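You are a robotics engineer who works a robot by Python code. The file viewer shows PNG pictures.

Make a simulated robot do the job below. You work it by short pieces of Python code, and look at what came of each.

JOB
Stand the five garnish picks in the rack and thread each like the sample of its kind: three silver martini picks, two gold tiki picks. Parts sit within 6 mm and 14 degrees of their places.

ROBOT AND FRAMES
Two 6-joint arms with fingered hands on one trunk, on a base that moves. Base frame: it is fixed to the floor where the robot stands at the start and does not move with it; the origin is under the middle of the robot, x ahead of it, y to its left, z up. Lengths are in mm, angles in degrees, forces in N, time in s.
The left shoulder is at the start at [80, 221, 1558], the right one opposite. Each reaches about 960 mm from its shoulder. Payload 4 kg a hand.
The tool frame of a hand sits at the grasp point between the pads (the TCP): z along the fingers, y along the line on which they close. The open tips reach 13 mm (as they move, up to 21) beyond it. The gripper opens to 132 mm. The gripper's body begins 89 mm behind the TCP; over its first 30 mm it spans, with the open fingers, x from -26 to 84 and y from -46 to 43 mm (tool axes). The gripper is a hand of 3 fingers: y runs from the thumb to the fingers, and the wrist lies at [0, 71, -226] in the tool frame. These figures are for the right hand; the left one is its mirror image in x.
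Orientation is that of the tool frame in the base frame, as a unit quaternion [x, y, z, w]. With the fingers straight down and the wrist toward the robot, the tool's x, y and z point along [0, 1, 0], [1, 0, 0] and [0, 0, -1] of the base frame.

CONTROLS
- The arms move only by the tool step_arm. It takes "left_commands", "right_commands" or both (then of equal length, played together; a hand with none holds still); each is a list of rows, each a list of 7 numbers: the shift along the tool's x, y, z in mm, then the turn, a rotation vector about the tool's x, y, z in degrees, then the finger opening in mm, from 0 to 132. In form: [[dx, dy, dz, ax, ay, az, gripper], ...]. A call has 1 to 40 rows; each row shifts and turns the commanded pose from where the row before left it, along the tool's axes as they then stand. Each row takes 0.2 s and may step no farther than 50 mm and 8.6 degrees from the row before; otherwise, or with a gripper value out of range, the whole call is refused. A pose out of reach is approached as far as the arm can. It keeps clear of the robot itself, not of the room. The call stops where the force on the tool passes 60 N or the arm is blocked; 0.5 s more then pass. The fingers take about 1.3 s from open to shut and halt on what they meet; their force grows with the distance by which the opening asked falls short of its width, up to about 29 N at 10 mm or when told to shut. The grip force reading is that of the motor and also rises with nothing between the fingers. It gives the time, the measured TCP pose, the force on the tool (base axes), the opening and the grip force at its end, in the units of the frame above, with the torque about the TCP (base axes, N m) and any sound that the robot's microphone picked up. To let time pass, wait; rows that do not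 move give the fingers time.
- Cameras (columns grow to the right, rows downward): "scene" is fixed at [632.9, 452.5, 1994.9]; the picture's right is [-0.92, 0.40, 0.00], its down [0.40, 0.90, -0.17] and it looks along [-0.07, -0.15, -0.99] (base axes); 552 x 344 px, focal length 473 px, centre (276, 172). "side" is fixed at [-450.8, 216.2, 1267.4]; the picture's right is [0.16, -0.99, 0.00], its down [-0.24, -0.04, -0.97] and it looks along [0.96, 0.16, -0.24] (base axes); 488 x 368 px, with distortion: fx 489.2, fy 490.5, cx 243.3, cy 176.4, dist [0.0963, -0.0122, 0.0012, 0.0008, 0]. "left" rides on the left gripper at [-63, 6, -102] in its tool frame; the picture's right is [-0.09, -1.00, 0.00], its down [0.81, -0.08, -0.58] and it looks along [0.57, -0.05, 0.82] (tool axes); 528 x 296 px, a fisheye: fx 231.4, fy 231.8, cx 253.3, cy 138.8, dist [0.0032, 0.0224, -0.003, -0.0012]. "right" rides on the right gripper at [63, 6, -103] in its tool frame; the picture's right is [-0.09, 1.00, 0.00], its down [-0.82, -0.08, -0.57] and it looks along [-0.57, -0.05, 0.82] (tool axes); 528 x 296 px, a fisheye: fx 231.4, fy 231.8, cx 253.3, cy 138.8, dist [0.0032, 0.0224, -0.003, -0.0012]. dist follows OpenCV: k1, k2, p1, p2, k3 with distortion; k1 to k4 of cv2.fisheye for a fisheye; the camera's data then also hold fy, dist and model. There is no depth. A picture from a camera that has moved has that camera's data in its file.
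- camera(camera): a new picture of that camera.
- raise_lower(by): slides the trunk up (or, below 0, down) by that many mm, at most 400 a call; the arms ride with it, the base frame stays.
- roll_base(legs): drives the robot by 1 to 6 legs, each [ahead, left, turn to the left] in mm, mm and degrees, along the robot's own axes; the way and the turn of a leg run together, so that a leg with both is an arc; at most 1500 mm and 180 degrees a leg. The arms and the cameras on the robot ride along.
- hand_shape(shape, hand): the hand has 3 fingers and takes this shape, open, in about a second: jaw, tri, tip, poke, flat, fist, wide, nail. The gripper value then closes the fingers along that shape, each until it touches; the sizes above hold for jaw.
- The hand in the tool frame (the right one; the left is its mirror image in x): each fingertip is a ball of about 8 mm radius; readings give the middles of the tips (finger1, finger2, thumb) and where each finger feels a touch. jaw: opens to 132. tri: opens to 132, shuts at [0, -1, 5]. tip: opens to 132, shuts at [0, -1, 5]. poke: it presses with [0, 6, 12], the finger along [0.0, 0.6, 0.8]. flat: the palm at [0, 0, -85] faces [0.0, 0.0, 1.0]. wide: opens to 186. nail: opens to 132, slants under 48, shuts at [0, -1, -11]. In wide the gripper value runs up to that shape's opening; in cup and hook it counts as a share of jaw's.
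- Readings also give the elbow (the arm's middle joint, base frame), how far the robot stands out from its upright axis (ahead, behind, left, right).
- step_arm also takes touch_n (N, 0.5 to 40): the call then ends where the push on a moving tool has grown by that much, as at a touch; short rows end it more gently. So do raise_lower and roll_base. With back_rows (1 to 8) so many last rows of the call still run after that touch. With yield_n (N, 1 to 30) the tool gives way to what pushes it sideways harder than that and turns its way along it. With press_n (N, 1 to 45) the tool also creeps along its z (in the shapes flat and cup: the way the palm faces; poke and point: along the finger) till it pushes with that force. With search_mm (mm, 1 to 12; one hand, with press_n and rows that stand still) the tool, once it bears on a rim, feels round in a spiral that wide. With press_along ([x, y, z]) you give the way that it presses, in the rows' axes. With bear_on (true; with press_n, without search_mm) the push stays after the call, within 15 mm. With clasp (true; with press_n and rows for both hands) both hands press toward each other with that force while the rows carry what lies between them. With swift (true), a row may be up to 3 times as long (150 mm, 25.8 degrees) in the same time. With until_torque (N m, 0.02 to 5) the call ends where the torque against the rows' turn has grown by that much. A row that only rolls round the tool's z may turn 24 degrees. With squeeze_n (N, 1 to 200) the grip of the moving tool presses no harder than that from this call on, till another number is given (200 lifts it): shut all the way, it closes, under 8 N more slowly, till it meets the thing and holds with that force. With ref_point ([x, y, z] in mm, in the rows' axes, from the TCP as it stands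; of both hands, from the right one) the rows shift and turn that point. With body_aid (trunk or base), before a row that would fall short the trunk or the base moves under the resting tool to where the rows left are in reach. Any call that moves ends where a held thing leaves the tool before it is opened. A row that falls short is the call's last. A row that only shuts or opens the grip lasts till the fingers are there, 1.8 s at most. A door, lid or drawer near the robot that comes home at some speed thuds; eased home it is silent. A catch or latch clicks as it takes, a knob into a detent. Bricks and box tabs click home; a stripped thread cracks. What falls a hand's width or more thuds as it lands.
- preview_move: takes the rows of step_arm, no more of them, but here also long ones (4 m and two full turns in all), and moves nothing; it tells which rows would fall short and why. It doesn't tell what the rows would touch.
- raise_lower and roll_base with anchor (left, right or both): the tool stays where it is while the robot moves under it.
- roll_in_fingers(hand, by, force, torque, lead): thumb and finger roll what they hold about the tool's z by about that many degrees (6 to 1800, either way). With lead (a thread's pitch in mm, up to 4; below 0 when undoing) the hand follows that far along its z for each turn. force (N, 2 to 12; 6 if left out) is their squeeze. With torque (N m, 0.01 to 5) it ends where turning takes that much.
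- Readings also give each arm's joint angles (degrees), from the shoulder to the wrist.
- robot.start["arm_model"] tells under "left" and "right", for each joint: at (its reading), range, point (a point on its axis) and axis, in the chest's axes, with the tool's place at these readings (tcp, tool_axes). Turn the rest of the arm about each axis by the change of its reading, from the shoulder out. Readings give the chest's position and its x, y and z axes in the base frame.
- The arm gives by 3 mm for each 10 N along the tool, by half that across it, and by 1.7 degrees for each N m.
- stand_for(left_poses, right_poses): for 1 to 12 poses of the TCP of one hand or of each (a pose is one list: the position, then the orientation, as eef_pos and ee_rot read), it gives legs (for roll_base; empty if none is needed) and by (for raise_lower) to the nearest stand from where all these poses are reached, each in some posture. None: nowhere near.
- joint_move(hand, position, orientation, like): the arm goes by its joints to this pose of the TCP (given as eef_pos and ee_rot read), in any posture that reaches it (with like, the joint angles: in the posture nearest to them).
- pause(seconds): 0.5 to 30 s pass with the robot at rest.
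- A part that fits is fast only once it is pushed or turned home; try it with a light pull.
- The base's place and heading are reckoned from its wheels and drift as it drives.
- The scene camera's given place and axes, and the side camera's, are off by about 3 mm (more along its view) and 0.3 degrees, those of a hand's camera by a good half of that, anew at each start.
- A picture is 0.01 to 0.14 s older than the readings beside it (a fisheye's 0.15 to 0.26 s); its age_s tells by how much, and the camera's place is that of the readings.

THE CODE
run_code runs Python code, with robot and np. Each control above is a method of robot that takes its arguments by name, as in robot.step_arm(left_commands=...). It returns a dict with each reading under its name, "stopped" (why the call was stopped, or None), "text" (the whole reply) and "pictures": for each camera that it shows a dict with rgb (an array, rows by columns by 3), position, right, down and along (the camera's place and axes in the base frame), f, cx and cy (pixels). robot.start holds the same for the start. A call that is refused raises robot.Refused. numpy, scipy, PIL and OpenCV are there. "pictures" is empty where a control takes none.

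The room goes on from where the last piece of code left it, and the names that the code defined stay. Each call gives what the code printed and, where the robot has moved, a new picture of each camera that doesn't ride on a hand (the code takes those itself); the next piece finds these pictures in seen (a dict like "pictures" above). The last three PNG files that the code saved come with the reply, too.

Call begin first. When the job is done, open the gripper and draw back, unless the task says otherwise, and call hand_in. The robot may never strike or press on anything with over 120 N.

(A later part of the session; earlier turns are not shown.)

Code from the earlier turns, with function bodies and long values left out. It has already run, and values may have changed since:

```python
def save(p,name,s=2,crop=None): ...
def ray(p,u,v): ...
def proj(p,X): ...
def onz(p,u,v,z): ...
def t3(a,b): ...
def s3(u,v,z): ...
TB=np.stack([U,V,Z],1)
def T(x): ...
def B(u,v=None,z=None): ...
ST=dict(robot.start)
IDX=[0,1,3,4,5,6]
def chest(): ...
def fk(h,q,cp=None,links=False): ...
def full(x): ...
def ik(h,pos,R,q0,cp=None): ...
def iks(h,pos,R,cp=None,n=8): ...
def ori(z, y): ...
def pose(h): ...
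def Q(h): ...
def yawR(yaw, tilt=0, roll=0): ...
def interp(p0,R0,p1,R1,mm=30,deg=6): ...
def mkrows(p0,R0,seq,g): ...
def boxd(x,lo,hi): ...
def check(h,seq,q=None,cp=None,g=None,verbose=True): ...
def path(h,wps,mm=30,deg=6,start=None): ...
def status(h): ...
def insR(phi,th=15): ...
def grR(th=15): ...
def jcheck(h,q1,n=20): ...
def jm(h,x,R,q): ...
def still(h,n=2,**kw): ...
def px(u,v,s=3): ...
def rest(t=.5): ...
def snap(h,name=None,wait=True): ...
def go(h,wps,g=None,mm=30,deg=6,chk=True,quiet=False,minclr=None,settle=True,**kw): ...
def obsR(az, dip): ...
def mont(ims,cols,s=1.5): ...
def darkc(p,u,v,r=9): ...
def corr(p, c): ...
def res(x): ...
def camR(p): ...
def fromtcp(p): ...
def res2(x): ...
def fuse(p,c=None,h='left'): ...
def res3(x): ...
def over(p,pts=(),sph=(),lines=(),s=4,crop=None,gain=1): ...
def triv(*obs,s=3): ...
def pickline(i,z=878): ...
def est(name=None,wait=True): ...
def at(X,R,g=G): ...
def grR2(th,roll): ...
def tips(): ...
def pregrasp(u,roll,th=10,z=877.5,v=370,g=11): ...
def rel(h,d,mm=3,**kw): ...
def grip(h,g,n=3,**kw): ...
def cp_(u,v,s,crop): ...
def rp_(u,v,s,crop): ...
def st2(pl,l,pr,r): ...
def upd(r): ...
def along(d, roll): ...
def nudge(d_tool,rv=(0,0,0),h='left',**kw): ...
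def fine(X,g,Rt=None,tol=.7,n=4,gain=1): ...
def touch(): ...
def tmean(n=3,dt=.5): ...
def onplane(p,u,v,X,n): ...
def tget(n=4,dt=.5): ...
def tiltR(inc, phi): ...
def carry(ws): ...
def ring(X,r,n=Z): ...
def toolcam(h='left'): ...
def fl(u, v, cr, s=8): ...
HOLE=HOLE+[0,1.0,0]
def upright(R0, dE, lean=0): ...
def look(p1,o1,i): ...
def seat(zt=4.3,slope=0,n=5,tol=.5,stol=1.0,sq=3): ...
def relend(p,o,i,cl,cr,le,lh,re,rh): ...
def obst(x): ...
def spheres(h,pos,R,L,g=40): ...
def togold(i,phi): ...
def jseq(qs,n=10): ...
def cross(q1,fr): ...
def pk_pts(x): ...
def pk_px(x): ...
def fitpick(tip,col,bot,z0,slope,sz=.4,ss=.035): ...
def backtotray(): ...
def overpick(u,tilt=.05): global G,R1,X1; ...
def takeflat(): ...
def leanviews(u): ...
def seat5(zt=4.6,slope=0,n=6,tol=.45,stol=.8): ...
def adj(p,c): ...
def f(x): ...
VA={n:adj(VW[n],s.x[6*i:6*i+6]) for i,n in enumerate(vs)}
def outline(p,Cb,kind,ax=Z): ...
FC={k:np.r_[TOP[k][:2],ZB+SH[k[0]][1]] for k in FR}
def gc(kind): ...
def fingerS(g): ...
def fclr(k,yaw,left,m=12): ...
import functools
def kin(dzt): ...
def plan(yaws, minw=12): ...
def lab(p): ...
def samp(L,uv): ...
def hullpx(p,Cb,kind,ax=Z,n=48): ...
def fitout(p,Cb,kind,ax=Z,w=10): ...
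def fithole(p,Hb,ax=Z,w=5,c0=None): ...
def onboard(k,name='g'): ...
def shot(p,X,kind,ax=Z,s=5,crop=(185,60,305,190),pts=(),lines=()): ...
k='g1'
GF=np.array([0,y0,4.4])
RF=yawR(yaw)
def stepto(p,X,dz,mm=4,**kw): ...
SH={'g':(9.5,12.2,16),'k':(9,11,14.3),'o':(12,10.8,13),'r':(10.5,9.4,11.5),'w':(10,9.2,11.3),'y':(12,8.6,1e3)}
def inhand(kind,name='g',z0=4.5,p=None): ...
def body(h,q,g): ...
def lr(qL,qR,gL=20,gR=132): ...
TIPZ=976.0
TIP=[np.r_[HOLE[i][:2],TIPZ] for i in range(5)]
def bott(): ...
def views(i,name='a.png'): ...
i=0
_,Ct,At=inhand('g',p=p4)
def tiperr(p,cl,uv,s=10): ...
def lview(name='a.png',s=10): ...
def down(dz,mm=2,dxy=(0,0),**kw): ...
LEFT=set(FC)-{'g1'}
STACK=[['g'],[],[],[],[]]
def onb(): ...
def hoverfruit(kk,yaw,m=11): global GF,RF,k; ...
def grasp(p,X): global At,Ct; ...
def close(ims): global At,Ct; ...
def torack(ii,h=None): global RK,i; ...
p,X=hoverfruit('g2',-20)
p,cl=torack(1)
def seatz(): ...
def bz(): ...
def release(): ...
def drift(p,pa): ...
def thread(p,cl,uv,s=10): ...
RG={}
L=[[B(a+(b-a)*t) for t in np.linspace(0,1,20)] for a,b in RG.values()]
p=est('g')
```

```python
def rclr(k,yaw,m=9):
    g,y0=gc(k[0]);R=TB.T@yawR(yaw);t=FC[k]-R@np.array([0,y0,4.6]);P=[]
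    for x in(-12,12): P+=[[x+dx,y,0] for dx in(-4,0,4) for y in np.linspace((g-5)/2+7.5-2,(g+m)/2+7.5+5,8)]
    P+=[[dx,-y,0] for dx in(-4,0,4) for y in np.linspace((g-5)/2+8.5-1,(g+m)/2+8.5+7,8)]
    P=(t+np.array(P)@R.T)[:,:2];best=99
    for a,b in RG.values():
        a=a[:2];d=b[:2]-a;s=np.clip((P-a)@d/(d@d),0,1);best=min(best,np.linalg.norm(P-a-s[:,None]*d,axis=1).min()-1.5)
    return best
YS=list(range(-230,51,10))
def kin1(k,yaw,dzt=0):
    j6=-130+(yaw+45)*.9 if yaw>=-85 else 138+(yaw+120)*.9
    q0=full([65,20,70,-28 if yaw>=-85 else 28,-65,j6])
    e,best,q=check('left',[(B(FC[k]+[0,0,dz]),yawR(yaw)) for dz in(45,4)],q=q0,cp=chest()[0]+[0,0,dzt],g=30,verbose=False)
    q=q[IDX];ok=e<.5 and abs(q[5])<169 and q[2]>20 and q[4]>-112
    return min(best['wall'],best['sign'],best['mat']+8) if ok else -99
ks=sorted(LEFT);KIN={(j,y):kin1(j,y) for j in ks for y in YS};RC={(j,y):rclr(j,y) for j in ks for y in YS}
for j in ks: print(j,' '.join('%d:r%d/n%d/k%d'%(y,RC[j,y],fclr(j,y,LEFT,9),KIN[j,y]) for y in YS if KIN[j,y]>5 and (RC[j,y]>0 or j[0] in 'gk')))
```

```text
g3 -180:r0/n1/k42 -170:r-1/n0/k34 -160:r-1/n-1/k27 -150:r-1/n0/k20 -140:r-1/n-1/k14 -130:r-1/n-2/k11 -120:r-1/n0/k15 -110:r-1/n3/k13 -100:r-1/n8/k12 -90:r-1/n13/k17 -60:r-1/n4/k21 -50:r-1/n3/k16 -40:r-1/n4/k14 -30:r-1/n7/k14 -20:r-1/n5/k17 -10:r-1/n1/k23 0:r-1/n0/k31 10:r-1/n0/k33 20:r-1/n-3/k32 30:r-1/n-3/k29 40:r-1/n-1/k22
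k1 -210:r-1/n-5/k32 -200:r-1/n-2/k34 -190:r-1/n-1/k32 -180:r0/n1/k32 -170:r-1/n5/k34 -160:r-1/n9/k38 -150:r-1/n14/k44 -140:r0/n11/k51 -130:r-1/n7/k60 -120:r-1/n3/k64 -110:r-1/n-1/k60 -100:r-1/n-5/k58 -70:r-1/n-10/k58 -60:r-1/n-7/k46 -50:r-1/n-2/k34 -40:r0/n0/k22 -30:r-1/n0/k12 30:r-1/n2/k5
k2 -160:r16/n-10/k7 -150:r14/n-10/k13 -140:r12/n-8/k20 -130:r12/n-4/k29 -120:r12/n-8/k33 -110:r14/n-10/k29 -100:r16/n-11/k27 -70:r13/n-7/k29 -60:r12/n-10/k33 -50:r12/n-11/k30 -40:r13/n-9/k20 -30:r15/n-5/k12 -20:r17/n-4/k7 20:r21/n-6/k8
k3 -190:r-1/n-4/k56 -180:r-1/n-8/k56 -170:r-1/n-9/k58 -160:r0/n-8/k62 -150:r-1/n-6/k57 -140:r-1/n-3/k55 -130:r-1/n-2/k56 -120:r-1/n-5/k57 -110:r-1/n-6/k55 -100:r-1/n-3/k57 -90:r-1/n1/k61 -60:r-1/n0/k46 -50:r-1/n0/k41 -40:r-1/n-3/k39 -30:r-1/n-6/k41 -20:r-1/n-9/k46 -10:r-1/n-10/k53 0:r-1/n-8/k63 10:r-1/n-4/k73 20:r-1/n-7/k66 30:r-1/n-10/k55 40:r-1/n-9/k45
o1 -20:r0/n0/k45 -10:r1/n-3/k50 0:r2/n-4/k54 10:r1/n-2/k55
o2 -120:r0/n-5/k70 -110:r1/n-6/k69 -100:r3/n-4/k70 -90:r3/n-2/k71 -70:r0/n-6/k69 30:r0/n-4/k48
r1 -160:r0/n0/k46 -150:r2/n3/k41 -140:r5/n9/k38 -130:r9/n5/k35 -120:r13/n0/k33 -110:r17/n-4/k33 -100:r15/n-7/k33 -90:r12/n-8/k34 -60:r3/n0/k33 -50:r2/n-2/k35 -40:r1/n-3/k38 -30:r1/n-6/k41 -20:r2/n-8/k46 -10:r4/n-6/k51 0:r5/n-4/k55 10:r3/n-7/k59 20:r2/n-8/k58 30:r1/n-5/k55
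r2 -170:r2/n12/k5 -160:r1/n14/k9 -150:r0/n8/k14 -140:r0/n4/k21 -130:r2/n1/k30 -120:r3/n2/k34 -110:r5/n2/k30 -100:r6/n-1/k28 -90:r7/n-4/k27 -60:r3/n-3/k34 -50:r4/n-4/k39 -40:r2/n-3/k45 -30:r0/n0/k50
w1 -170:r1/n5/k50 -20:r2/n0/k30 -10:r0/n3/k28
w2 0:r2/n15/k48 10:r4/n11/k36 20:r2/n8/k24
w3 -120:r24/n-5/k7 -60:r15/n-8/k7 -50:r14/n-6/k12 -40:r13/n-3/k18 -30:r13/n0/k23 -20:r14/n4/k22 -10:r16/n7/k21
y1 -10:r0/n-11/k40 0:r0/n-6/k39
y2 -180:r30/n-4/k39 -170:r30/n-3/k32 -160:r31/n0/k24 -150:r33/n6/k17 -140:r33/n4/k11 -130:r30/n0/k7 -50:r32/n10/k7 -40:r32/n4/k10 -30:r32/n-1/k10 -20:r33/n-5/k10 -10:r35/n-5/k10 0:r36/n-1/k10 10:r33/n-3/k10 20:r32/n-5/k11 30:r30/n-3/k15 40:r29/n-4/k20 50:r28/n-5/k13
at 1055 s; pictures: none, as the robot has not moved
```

```python
M=5
RC={(j,y):rclr(j,y,M) for j in ks for y in YS}
PC={(a,y,b):fclr(a,y,[b],M) for a in ks for y in YS for b in ks if a!=b}
def plan(yaws,minw=10):
    @functools.lru_cache(None)
    def best(left):
        if not left: return (99,0),()
        done=[c for s in STACK for c in s]+[a[0] for a in ks if a not in left];out=((-99,0),())
        for a in left:
            pre={'w':'g','k':'w','r':'y','o':'r'}.get(a[0])
            if pre and done.count(pre)<=done.count(a[0]): continue
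            c=[]
            for y in yaws:
                if KIN[a,y]<minw or (a[0] in 'wr' and RC[a,y]<2): continue
                n=min([PC[a,y,b] for b in left if b!=a]+[9]);c.append((n,n+min(RC[a,y],4)*(1 if a[0] in 'wroy' else .4)-(3 if y<-85 else 0)-abs(y+40)*.005,y))
            if not c: continue
            n,v,y=max(c,key=lambda z:z[1]-2*max(0,4-z[0]))
            (m,sm),seq=best(tuple(b for b in left if b!=a));sc=(min(m,n,5),sm+v)
            if sc>out[0]: out=(sc,((a,y,'n%.1f r%.1f k%d'%(n,RC[a,y],KIN[a,y])),)+seq)
        return out
    return best(tuple(ks))
for ys in([y for y in YS if y>-85],YS): print(plan(ys))
```

```text
((np.float64(1.7701036764288922), np.float64(118.59422905721891)), (('g3', -30, 'n8.7 r-1.3 k14'), ('w1', -20, 'n9.0 r2.2 k30'), ('y2', -40, 'n9.0 r34.0 k10'), ('r1', -60, 'n1.8 r4.8 k33'), ('o2', -40, 'n6.8 r-1.3 k66'), ('w2', 10, 'n9.0 r4.2 k36'), ('k3', -30, 'n9.0 r-0.9 k41'), ('w3', -40, 'n9.0 r15.1 k18'), ('y1', -70, 'n2.9 r-1.5 k31'), ('k1', -30, 'n5.8 r-1.4 k12'), ('k2', -40, 'n9.0 r14.8 k20'), ('r2', -40, 'n9.0 r4.2 k45'), ('o1', 0, 'n9.0 r2.1 k54')))
((5, np.float64(131.53819194145353)), (('w2', 10, 'n9.0 r4.2 k36'), ('k1', -140, 'n9.0 r-0.9 k51'), ('g3', -30, 'n8.7 r-1.3 k14'), ('w3', -40, 'n9.0 r15.1 k18'), ('k2', -60, 'n9.0 r14.2 k33'), ('y1', 0, 'n9.0 r0.7 k39'), ('r1', -140, 'n9.0 r7.0 k38'), ('o2', -100, 'n6.6 r3.1 k70'), ('w1', -20, 'n9.0 r2.2 k30'), ('k3', -30, 'n9.0 r-0.9 k41'), ('y2', -40, 'n9.0 r34.0 k10'), ('r2', -40, 'n9.0 r4.2 k45'), ('o1', 0, 'n9.0 r2.1 k54')))
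at 1055 s; pictures: none, as the robot has not moved
```

```python
p,X=hoverfruit('w2',10,m=6);grasp(p,X);status('left')
```

```text
w2 outline [-2.4  1.7  0. ] hole [-2.   0.9  0. ] in tool [ 0.9 -0.2 40.5]
w2 outline [-2.9  0.7  0. ] hole [-2.8  0.   0. ] in tool [-2.3  2.4 19. ]
w2 outline [-2.4  1.1  0. ] hole [-2.   0.6  0. ] in tool [ 1.5  1.3 11.6]
on board [None, None, [-0.9, -20.6, 14.7]]
w2 outline [-2.6  1.   0. ] hole [-2.3  0.4  0. ] in tool [-1.3  2.2  7. ]
t 1067.1 w 20.5 gf 0.0 tips [[-11.3, 17.4, 5.0], [12.3, 18.8, 4.0], [0.5, -19.5, 4.5]] touch [None, None, [-1.3, -21.0, 15.5]]
Traceback (most recent call last):
  File "code149", line 1, in <module>
    p,X=hoverfruit('w2',10,m=6);grasp(p,X);status('left')
                                ~~~~~^^^^^
  File "code143", line 24, in grasp
    touch();save(np.hstack(ims),'a.png',1);raise RuntimeError('not placed')
                                           ^^^^^^^^^^^^^^^^^^^^^^^^^^^^^^^^
RuntimeError: not placed
at 1067 s; pictures: scene, side, a.png
```

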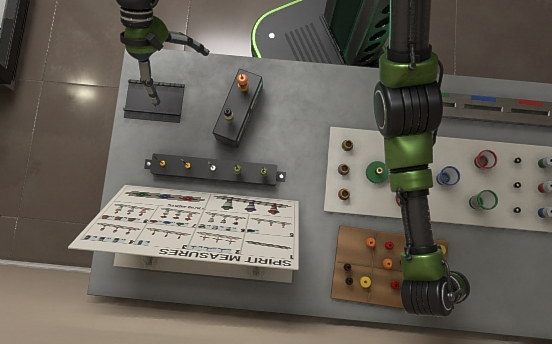

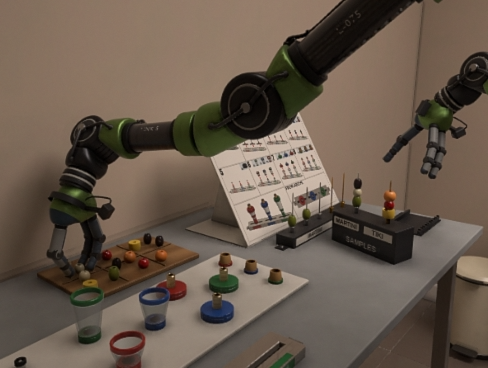

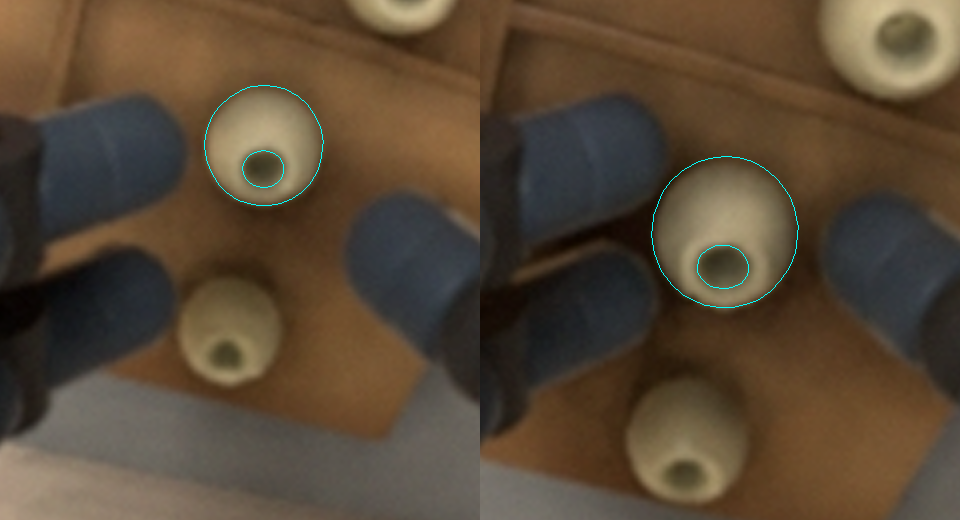

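```python
def offboard():
    for j in range(5):
        rest();a=onb();rest()
        if not(a or onb()): return
        print('on board',ST.get('left_touch'));nudge((0,0,-.8))
def grasp(p,X):
    ims=[shot(p,X,k[0],s=4)]
    r=stepto(p,X,15,touch_n=2.5);p,X=onboard(k);assert not r['stopped']
    t,R=p['tcp'];e=R.T@(X-t)-GF
    if np.abs(e[:2]).max()>1.8: nudge((e[0]*.7,e[1]*.7,1));p,X=onboard(k)
    t,R=p['tcp'];e=R.T@(X-t)-GF;r=down(e[2]-4,3,e[:2]*.6,touch_n=2.5);p,X=onboard(k)
    t,R=p['tcp'];e=R.T@(X-t)-GF
    if not r['stopped']: r=down(e[2],1,e[:2]*.6,touch_n=1.8)
    offboard()
    p,X=onboard(k);ims.append(shot(p,X,k[0],s=4));t,R=p['tcp'];e=R.T@(X-t)-GF
    if np.abs(e[:2]).max()>2.2 or e[2]>(2 if k[0] in 'wr' else 3.6) or ST.get('left_touch') is not None:
        touch();save(np.hstack(ims),'a.png',1);raise RuntimeError('not placed')
    return close(ims)
nudge((-.7,0,-.6));offboard();p,X=onboard(k);close([shot(p,X,k[0],s=4)]);tmean(4)
```

```text
w2 outline [-2.7  1.9  0. ] hole [-2.4  1.4  0. ] in tool [-0.3  1.9  8.7]
w 9.5 [[-6.7, 7.8, 5.8], [6.7, 9.1, 6.1], [0.9, -4.9, 5.1]]
[[-6.9, 7.8, 6.1], [7.0, 9.0, 6.0], [-0.1, -5.3, 4.7]]
[[-6.9, 8.2, 6.4], [6.8, 9.5, 6.0], [-0.1, -5.1, 5.2]]
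centre [-0.   3.8 10. ] tilt x,y [-2.1 -2.5]
t 1083.6 touch [[-7.4, 8.0, 5.8], [6.8, 8.7, 6.1], [0.0, -4.9, 4.8]] tips [[-10.9, 12.4, 5.0], [11.4, 12.9, 5.0], [-0.3, -12.0, 4.3]] gf 4.7
at 1084 s; pictures: scene, side, b.png
```

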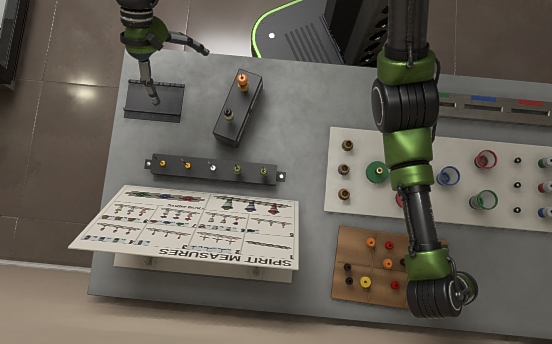

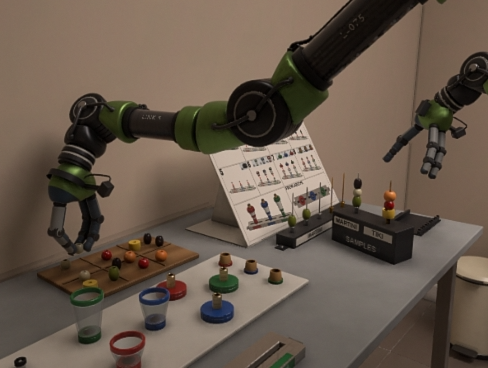

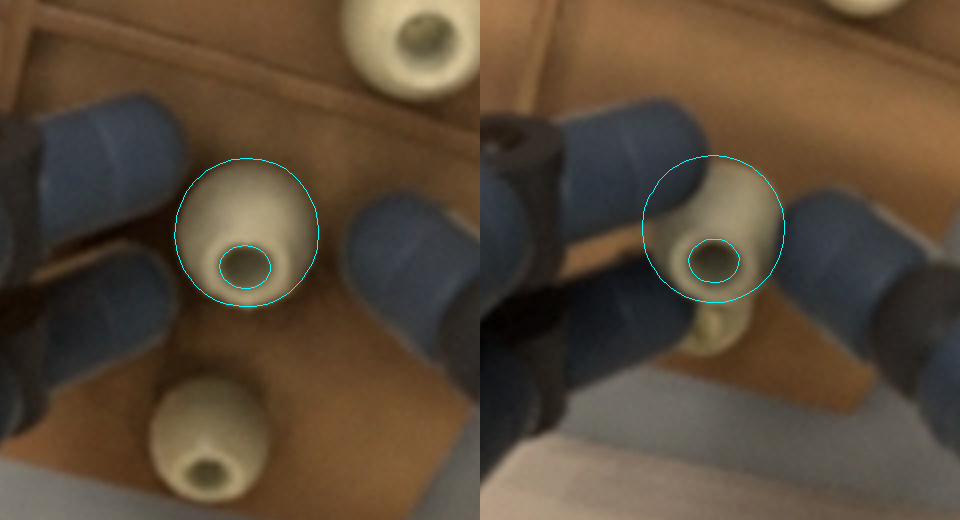

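```python
p,cl=torack(0);_,c2,a2=inhand(k[0],z0=9,p=p)
```

```text
t 1092.8 touch [[-6.8, 8.4, 5.8], [6.9, 9.0, 5.2], [-0.1, -5.0, 5.3]] tips [[-12.6, 11.3, 5.1], [11.4, 12.9, 5.0], [-0.7, -12.7, 3.1]] gf 5.2
bottom-tip (model) [ 1.5 -1.3 19.6]
centre [-0.   3.6 10.1] tilt x,y [ 4.6 -2.3]
at 1093 s; pictures: scene, side, a.png
```

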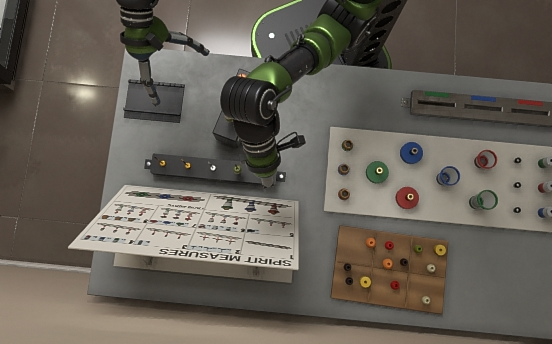

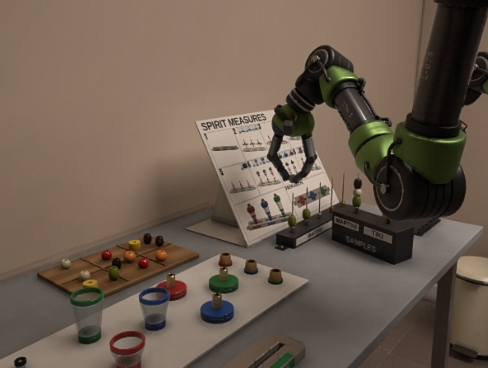

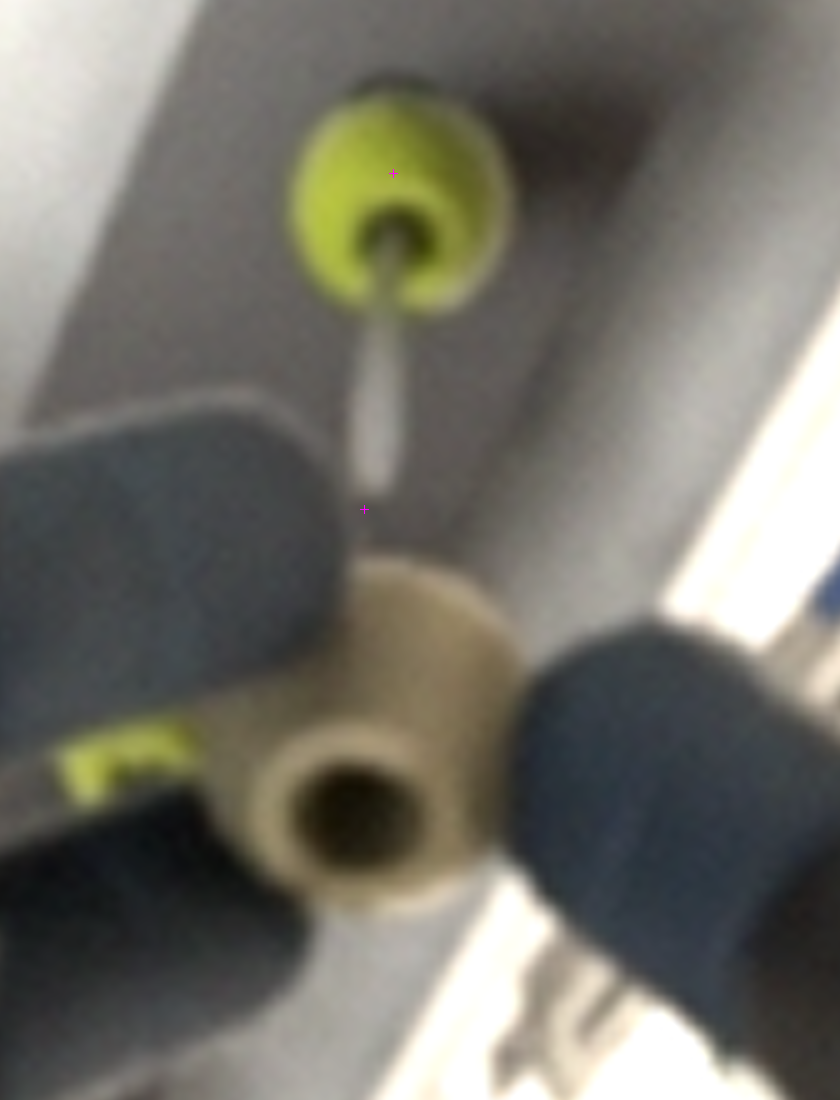

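```python
def manfit(p,c,hh,s=10,cl=(208,45,292,155)):
    t,R=p['tcp'];h=SH[k[0]][1];o,d=ray(p,*cp_(*c,s,cl));C=o+d*((t-o)@R[:,0])/(d@R[:,0])
    o,d=ray(p,*cp_(*hh,s,cl));b=(C-o)@d;q=o+d*(b-np.sqrt(max(h*h-(np.sum((C-o)**2)-b*b),0)));ax=(q-C)/np.linalg.norm(q-C)
    Ct,at_=R.T@(C-t),R.T@ax;print('centre',Ct.round(1),'tilt x,y',np.degrees(at_[:2]).round(1));return Ct,at_
c3,a3=manfit(p,(366,735),(357,817));t,R=p['tcp']
save(np.hstack([shot(p,t+R@c,'w',R@a,s=9,crop=(215,90,275,145)) for c,a in((Ct,At),(c2,a2),(c3,a3))]),'a.png',1)
for c,a in((Ct,At),(c2,a2),(c3,a3)): print(c-9.2*a)
```

```text
centre [-0.   3.   8.5] tilt x,y [-2.4  1.1]
[ 0.34  4.16 19.15]
[-0.74  3.99 19.23]
[ 0.39  2.82 17.67]
at 1093 s; pictures: a.png
```

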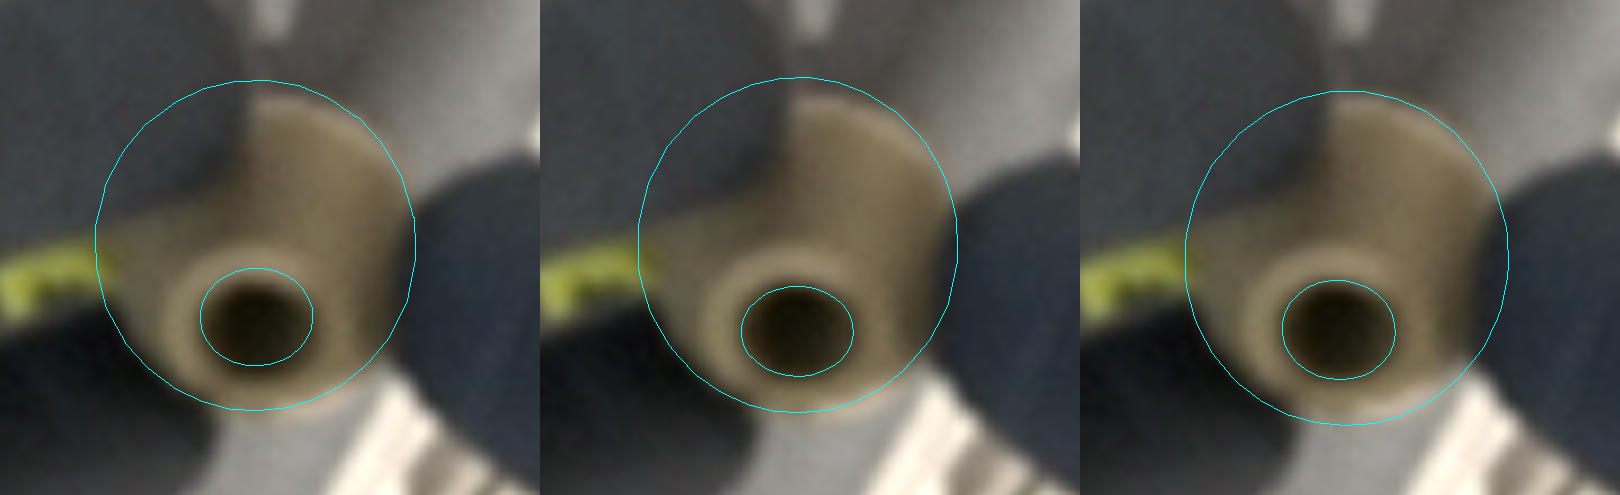

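```python
def inhand(kind,name='g',z0=4.5,p=None):
    p=est(name) if p is None else p;t,R=p['tcp'];h=SH[kind][1];C=t+R@[0,2.5,z0];ax=-R[:,2];L=lab(p)
    g=gc(kind)[0]-5.5;cs,rs=fingerS(g);idx=[0,1,14,15]
    for it in range(2):
        uv,nn=hullpx(p,C,kind,ax,64);ok=np.ones(len(uv),bool)
        for j in idx:
            X=t+R@cs[j];ok&=np.linalg.norm(uv-proj(p,X),axis=1)>231.4*rs[j]/np.linalg.norm(X-p['position'])+2
        uv,nn=uv[ok],nn[ok];gg=np.arange(-4,4.01,.2) if it==0 else np.arange(-1,1.01,.1);D=np.stack(np.meshgrid(gg,gg),-1).reshape(-1,1,2)
        sc=np.sqrt(np.linalg.norm((samp(L,uv+D-1.2*nn)-samp(L,uv+D+1.2*nn))*[.8,1,1],axis=-1)).mean(1);c=proj(p,C)+D[sc.argmax(),0]
        o,d=ray(p,*c);C=o+d*((t-o)@R[:,0])/(d@R[:,0]);hh=fithole(p,C+h*ax,ax)
        o,d=ray(p,*hh);b=(C-o)@d;q=o+d*(b-np.sqrt(max(h*h-(np.sum((C-o)**2)-b*b),0)));ax=(q-C)/np.linalg.norm(q-C)
    Ct,at_=R.T@(C-t),R.T@ax;print('centre',Ct.round(1),'tilt x,y',np.degrees(at_[:2]).round(1))
    return p,Ct,at_
SH['w']=(9.8,9.2,11.0)
inhand('w',z0=8,p=p)
def lview(name='a.png',s=10):
    global Ct,At
    p=est('g');_,Ct,At=inhand(k[0],z0=GF[2],p=p);t,R=p['tcp'];Bt=t+R@bott();cl=(208,45,292,155)
    save(over(p,s=s,crop=cl,gain=1.9,pts=[np.r_[Bt[:2],TIPZ],np.r_[Bt[:2],seatz()]],lines=outline(p,t+R@Ct,k[0],R@At)),name,1);print('bottom-tip (model)',(T(Bt)-TIP[i]).round(1));return p,cl
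Ct,At=c3,a3
thread(p,cl,(372,502))
```

```text
centre [-0.   3.2  9.7] tilt x,y [2.8 0.1]
tip-model [ 0.8 -1.   0. ] tip-bottom [ -0.3  -1.  -21.1]
corr 0.99 n 1670 left over [ 0.9 -0.2  0. ] h 6.7
STOPPED stopped in row 6 (left hand): the force on the tool changed by as much as was asked; the commanded pose now lies on the row's line, as far along as the tool got
bottom 921.4 seat 922.1999999999999 F [0.4  0.11 1.1 ] [[-7.3, 7.5, 6.0], [6.8, 8.7, 6.2], [0.7, -5.0, 5.4]]
at 1105 s; pictures: scene, side, a.png
```

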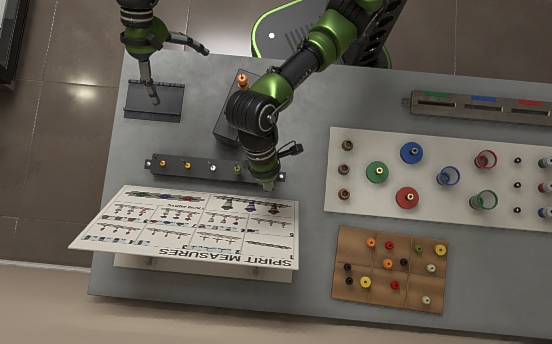

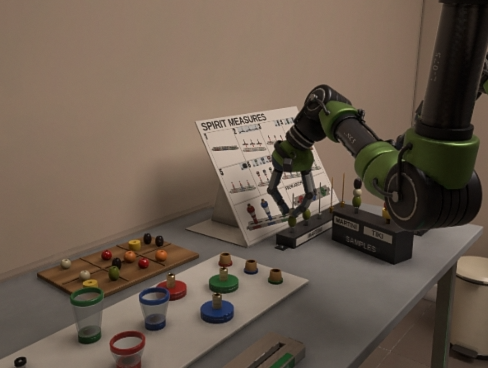

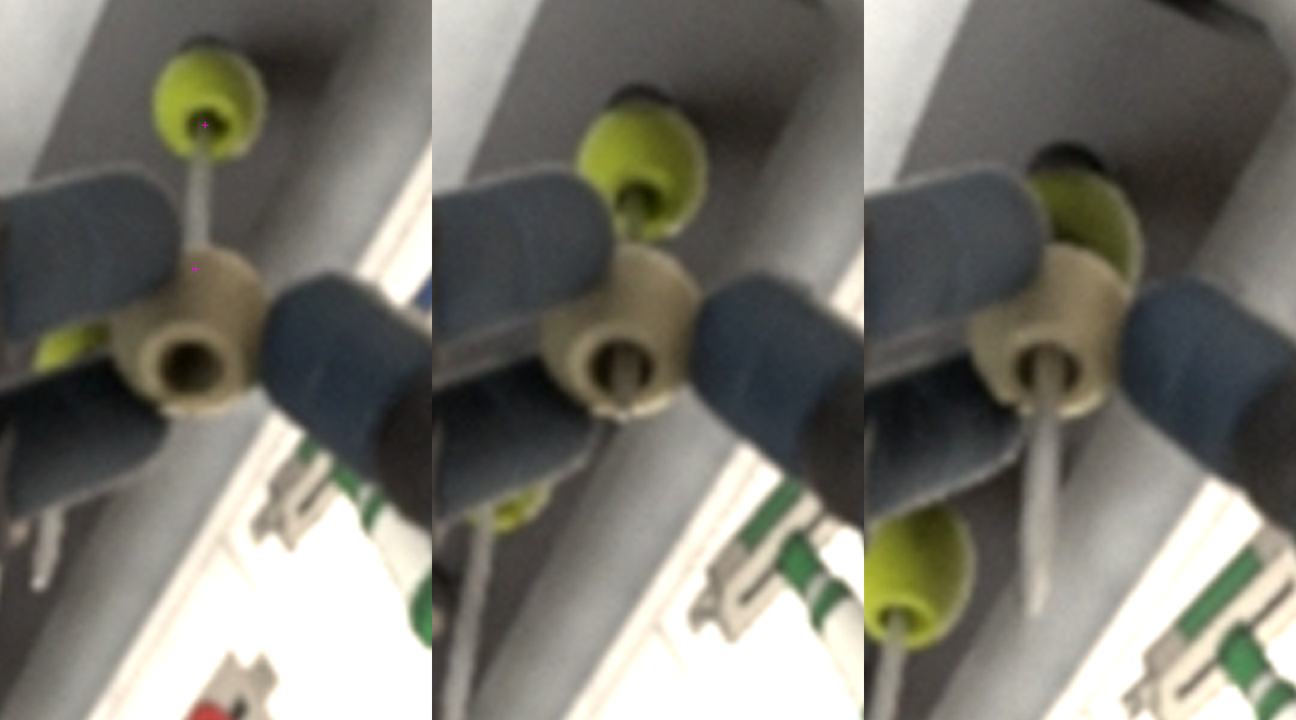

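```python
release()
p,X=hoverfruit('w3',-30,m=7);grasp(p,X);p,cl=torack(1)
```

```text
[['g', 'w'], ['g'], [], [], []]
w3 outline [-2.4  1.8  0. ] hole [-2.   1.4  0. ] in tool [-0.7 -2.4 39.5]
w3 outline [-2.7  2.2  0. ] hole [-2.8  1.9  0. ] in tool [-1.3  3.2 22.5]
w3 outline [-2.8  2.3  0. ] hole [-3.   1.8  0. ] in tool [-0.4  2.  12.3]
w3 outline [-2.2  1.8  0. ] hole [-2.2  1.1  0. ] in tool [-0.2  1.9  7.9]
w 9.2 [[-6.8, 7.0, 6.3], [6.8, 8.1, 6.3], [0.1, -6.0, 4.8]]
[[-7.0, 7.1, 6.2], [6.8, 7.8, 6.2], [-0.4, -6.0, 4.9]]
[[-7.0, 7.6, 5.9], [6.7, 8.3, 5.9], [-0.0, -6.5, 5.2]]
centre [-0.   1.8  8. ] tilt x,y [-3.7  4.2]
t 1148.2 touch [[-7.2, 7.0, 5.7], [7.2, 7.8, 5.9], [-0.0, -6.0, 4.8]] tips [[-12.4, 11.1, 5.5], [12.9, 12.2, 5.7], [-0.4, -12.8, 3.8]] gf 5.1
centre [-0.   1.7  7.7] tilt x,y [-4.1  3.2]
bottom-tip (model) [ 0.6  0.7 22.1]
at 1149 s; pictures: scene, side, c.png, b.png, a.png
```

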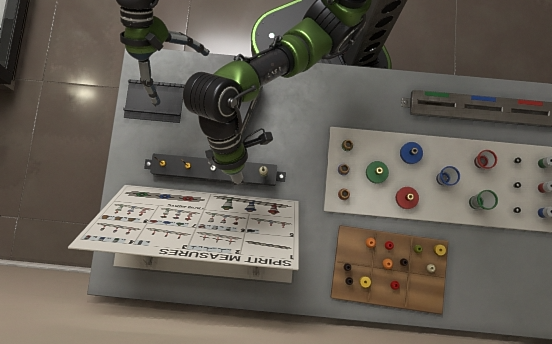

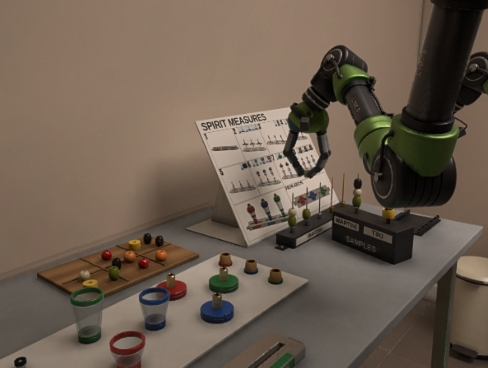

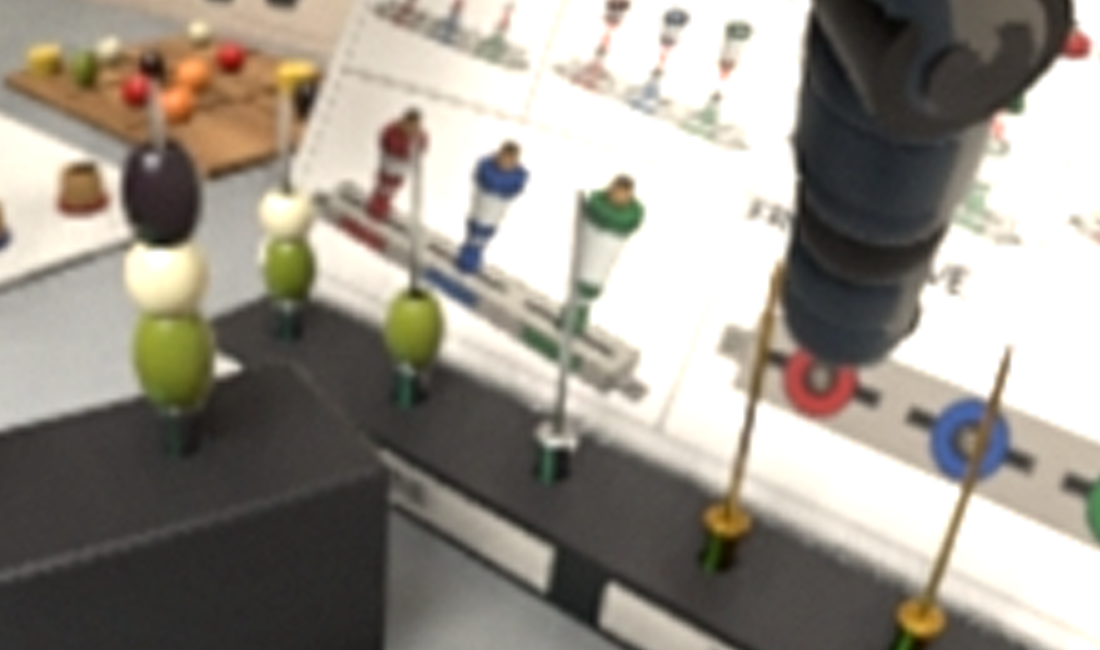

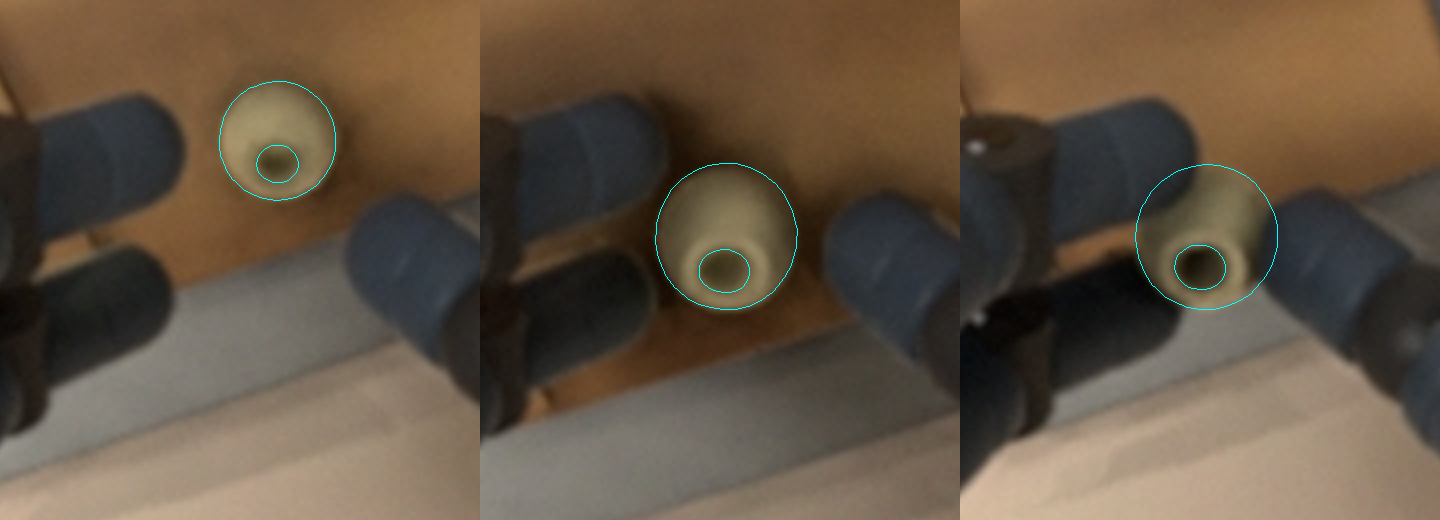

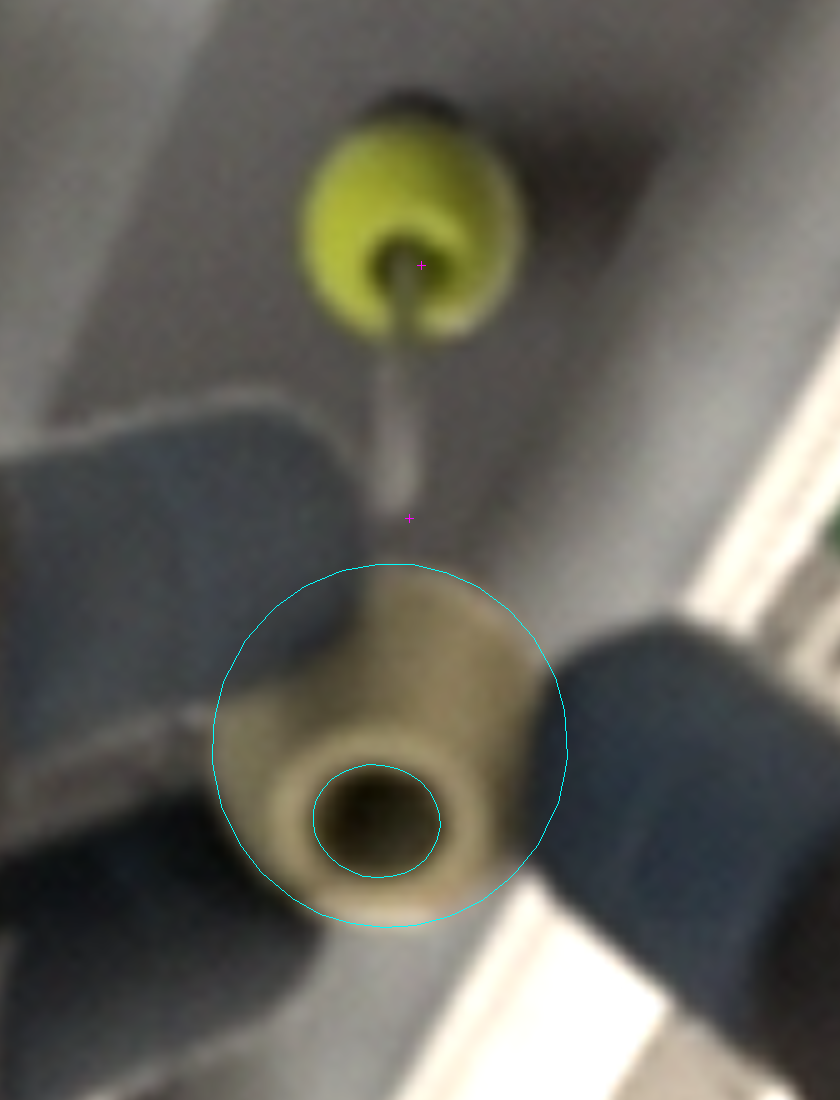

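```python
thread(p,cl,(398,520))
```

```text
tip-model [1.  0.1 0. ] tip-bottom [  0.4  -0.6 -22.1]
corr 0.98 n 1753 left over [-1.3 -0.5  0. ] h 6.1
corr 0.98 n 1700 left over [ 0.3 -0.8 -0. ] h 4.8
STOPPED stopped in row 6 (left hand): the force on the tool changed by as much as was asked; the commanded pose now lies on the row's line, as far along as the tool got
bottom 921.9 seat 922.1999999999999 F [-0.35 -0.19  0.9 ] [[-7.0, 6.7, 5.4], [7.2, 7.0, 6.2], [0.2, -6.2, 5.0]]
at 1161 s; pictures: scene, side, a.png
```

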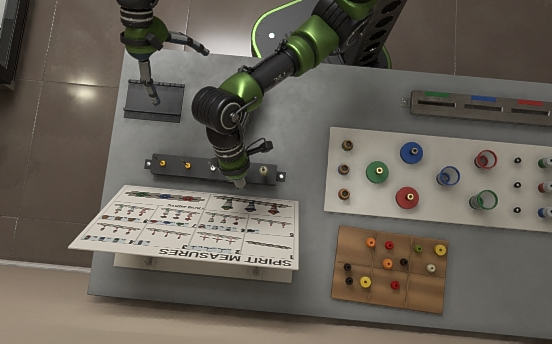

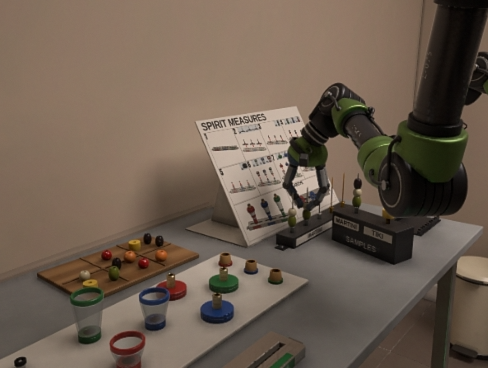

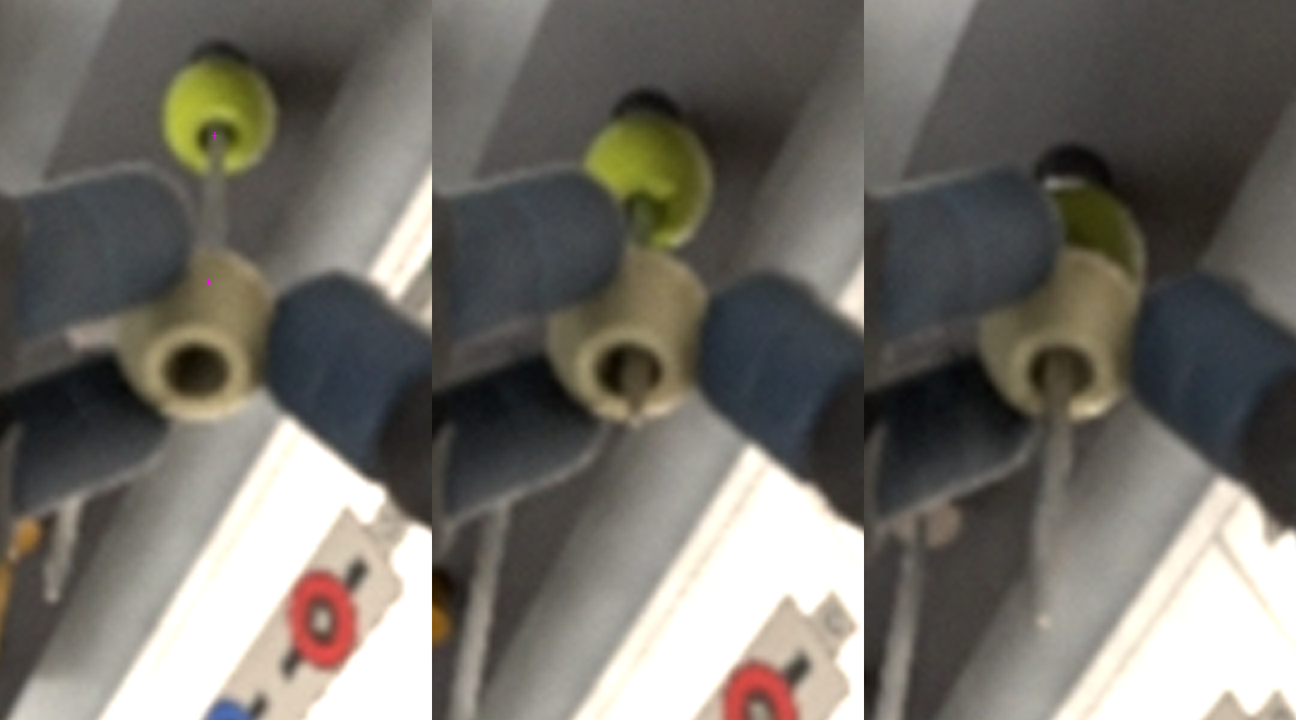

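```python
def hoverfruit(kk,yaw,m=7,ridge=False,mc=8):
    global k,GF,RF
    k=kk;g0,y0=gc(k[0]);GF=np.array([0,y0+.3,max(4.6,(19.6 if ridge else 16.8)-SH[k[0]][1])]);RF=yawR(yaw)
    t=T(pose('left')[0]);ws=[]
    if t[0]>300: ws=[((300,550,1025),yawR(-60)),((np.clip(FC[k][0],60,150),640,1000),yawR(np.clip(yaw,-50,-30)))]
    ws+=[(at(FC[k]+[0,0,65],RF,GF),RF)]
    go('left',ws,g=g0+m,minclr=mc,mm=30,deg=5,quiet=True)
    go('left',[(at(FC[k]+[0,0,32],RF,GF),RF)],minclr=mc,mm=10,quiet=True)
    p,X=onboard(k);return p,X
release()
p,X=hoverfruit('g3',-30,m=6,ridge=True);grasp(p,X);p,cl=torack(2)
```

```text
[['g', 'w'], ['g', 'w'], [], [], []]
g3 outline [-0.5  0.2  0. ] hole [-0.9  0.4  0. ] in tool [-2.5 -0.5 40.2]
g3 outline [-2.   2.3  0. ] hole [-1.5  1.3  0. ] in tool [ 2.1  3.7 22.2]
g3 outline [-1.5  1.3  0. ] hole [-1.   0.5  0. ] in tool [-0.2  1.8 20.3]
g3 outline [-0.7  1.3  0. ] hole [-1.6  1.   0. ] in tool [ 1.1  2.  11.4]
g3 outline [-0.5  0.5  0. ] hole [-1.4 -0.1  0. ] in tool [-1.3  3.   7.2]
w 12.6 [[-6.8, 9.3, 5.2], [7.0, 8.4, 5.2], [-0.2, -5.9, 4.2]]
[[-6.9, 9.4, 5.0], [7.1, 7.9, 5.3], [0.2, -6.0, 4.4]]
[[-7.0, 9.1, 5.0], [6.9, 8.3, 4.8], [-0.1, -6.1, 3.9]]
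centre [-0.   2.1  7.5] tilt x,y [-4.2  4.2]
t 1202.8 touch [[-7.2, 8.6, 5.2], [6.8, 7.7, 4.8], [-0.1, -6.2, 4.3]] tips [[-11.6, 13.5, 5.2], [12.4, 12.8, 4.9], [0.3, -12.6, 2.8]] gf 5.1
centre [0.  2.6 7.8] tilt x,y [-3.5  1.5]
bottom-tip (model) [ 2.2 -0.9 19.9]
at 1203 s; pictures: scene, side, c.png, b.png, a.png
```

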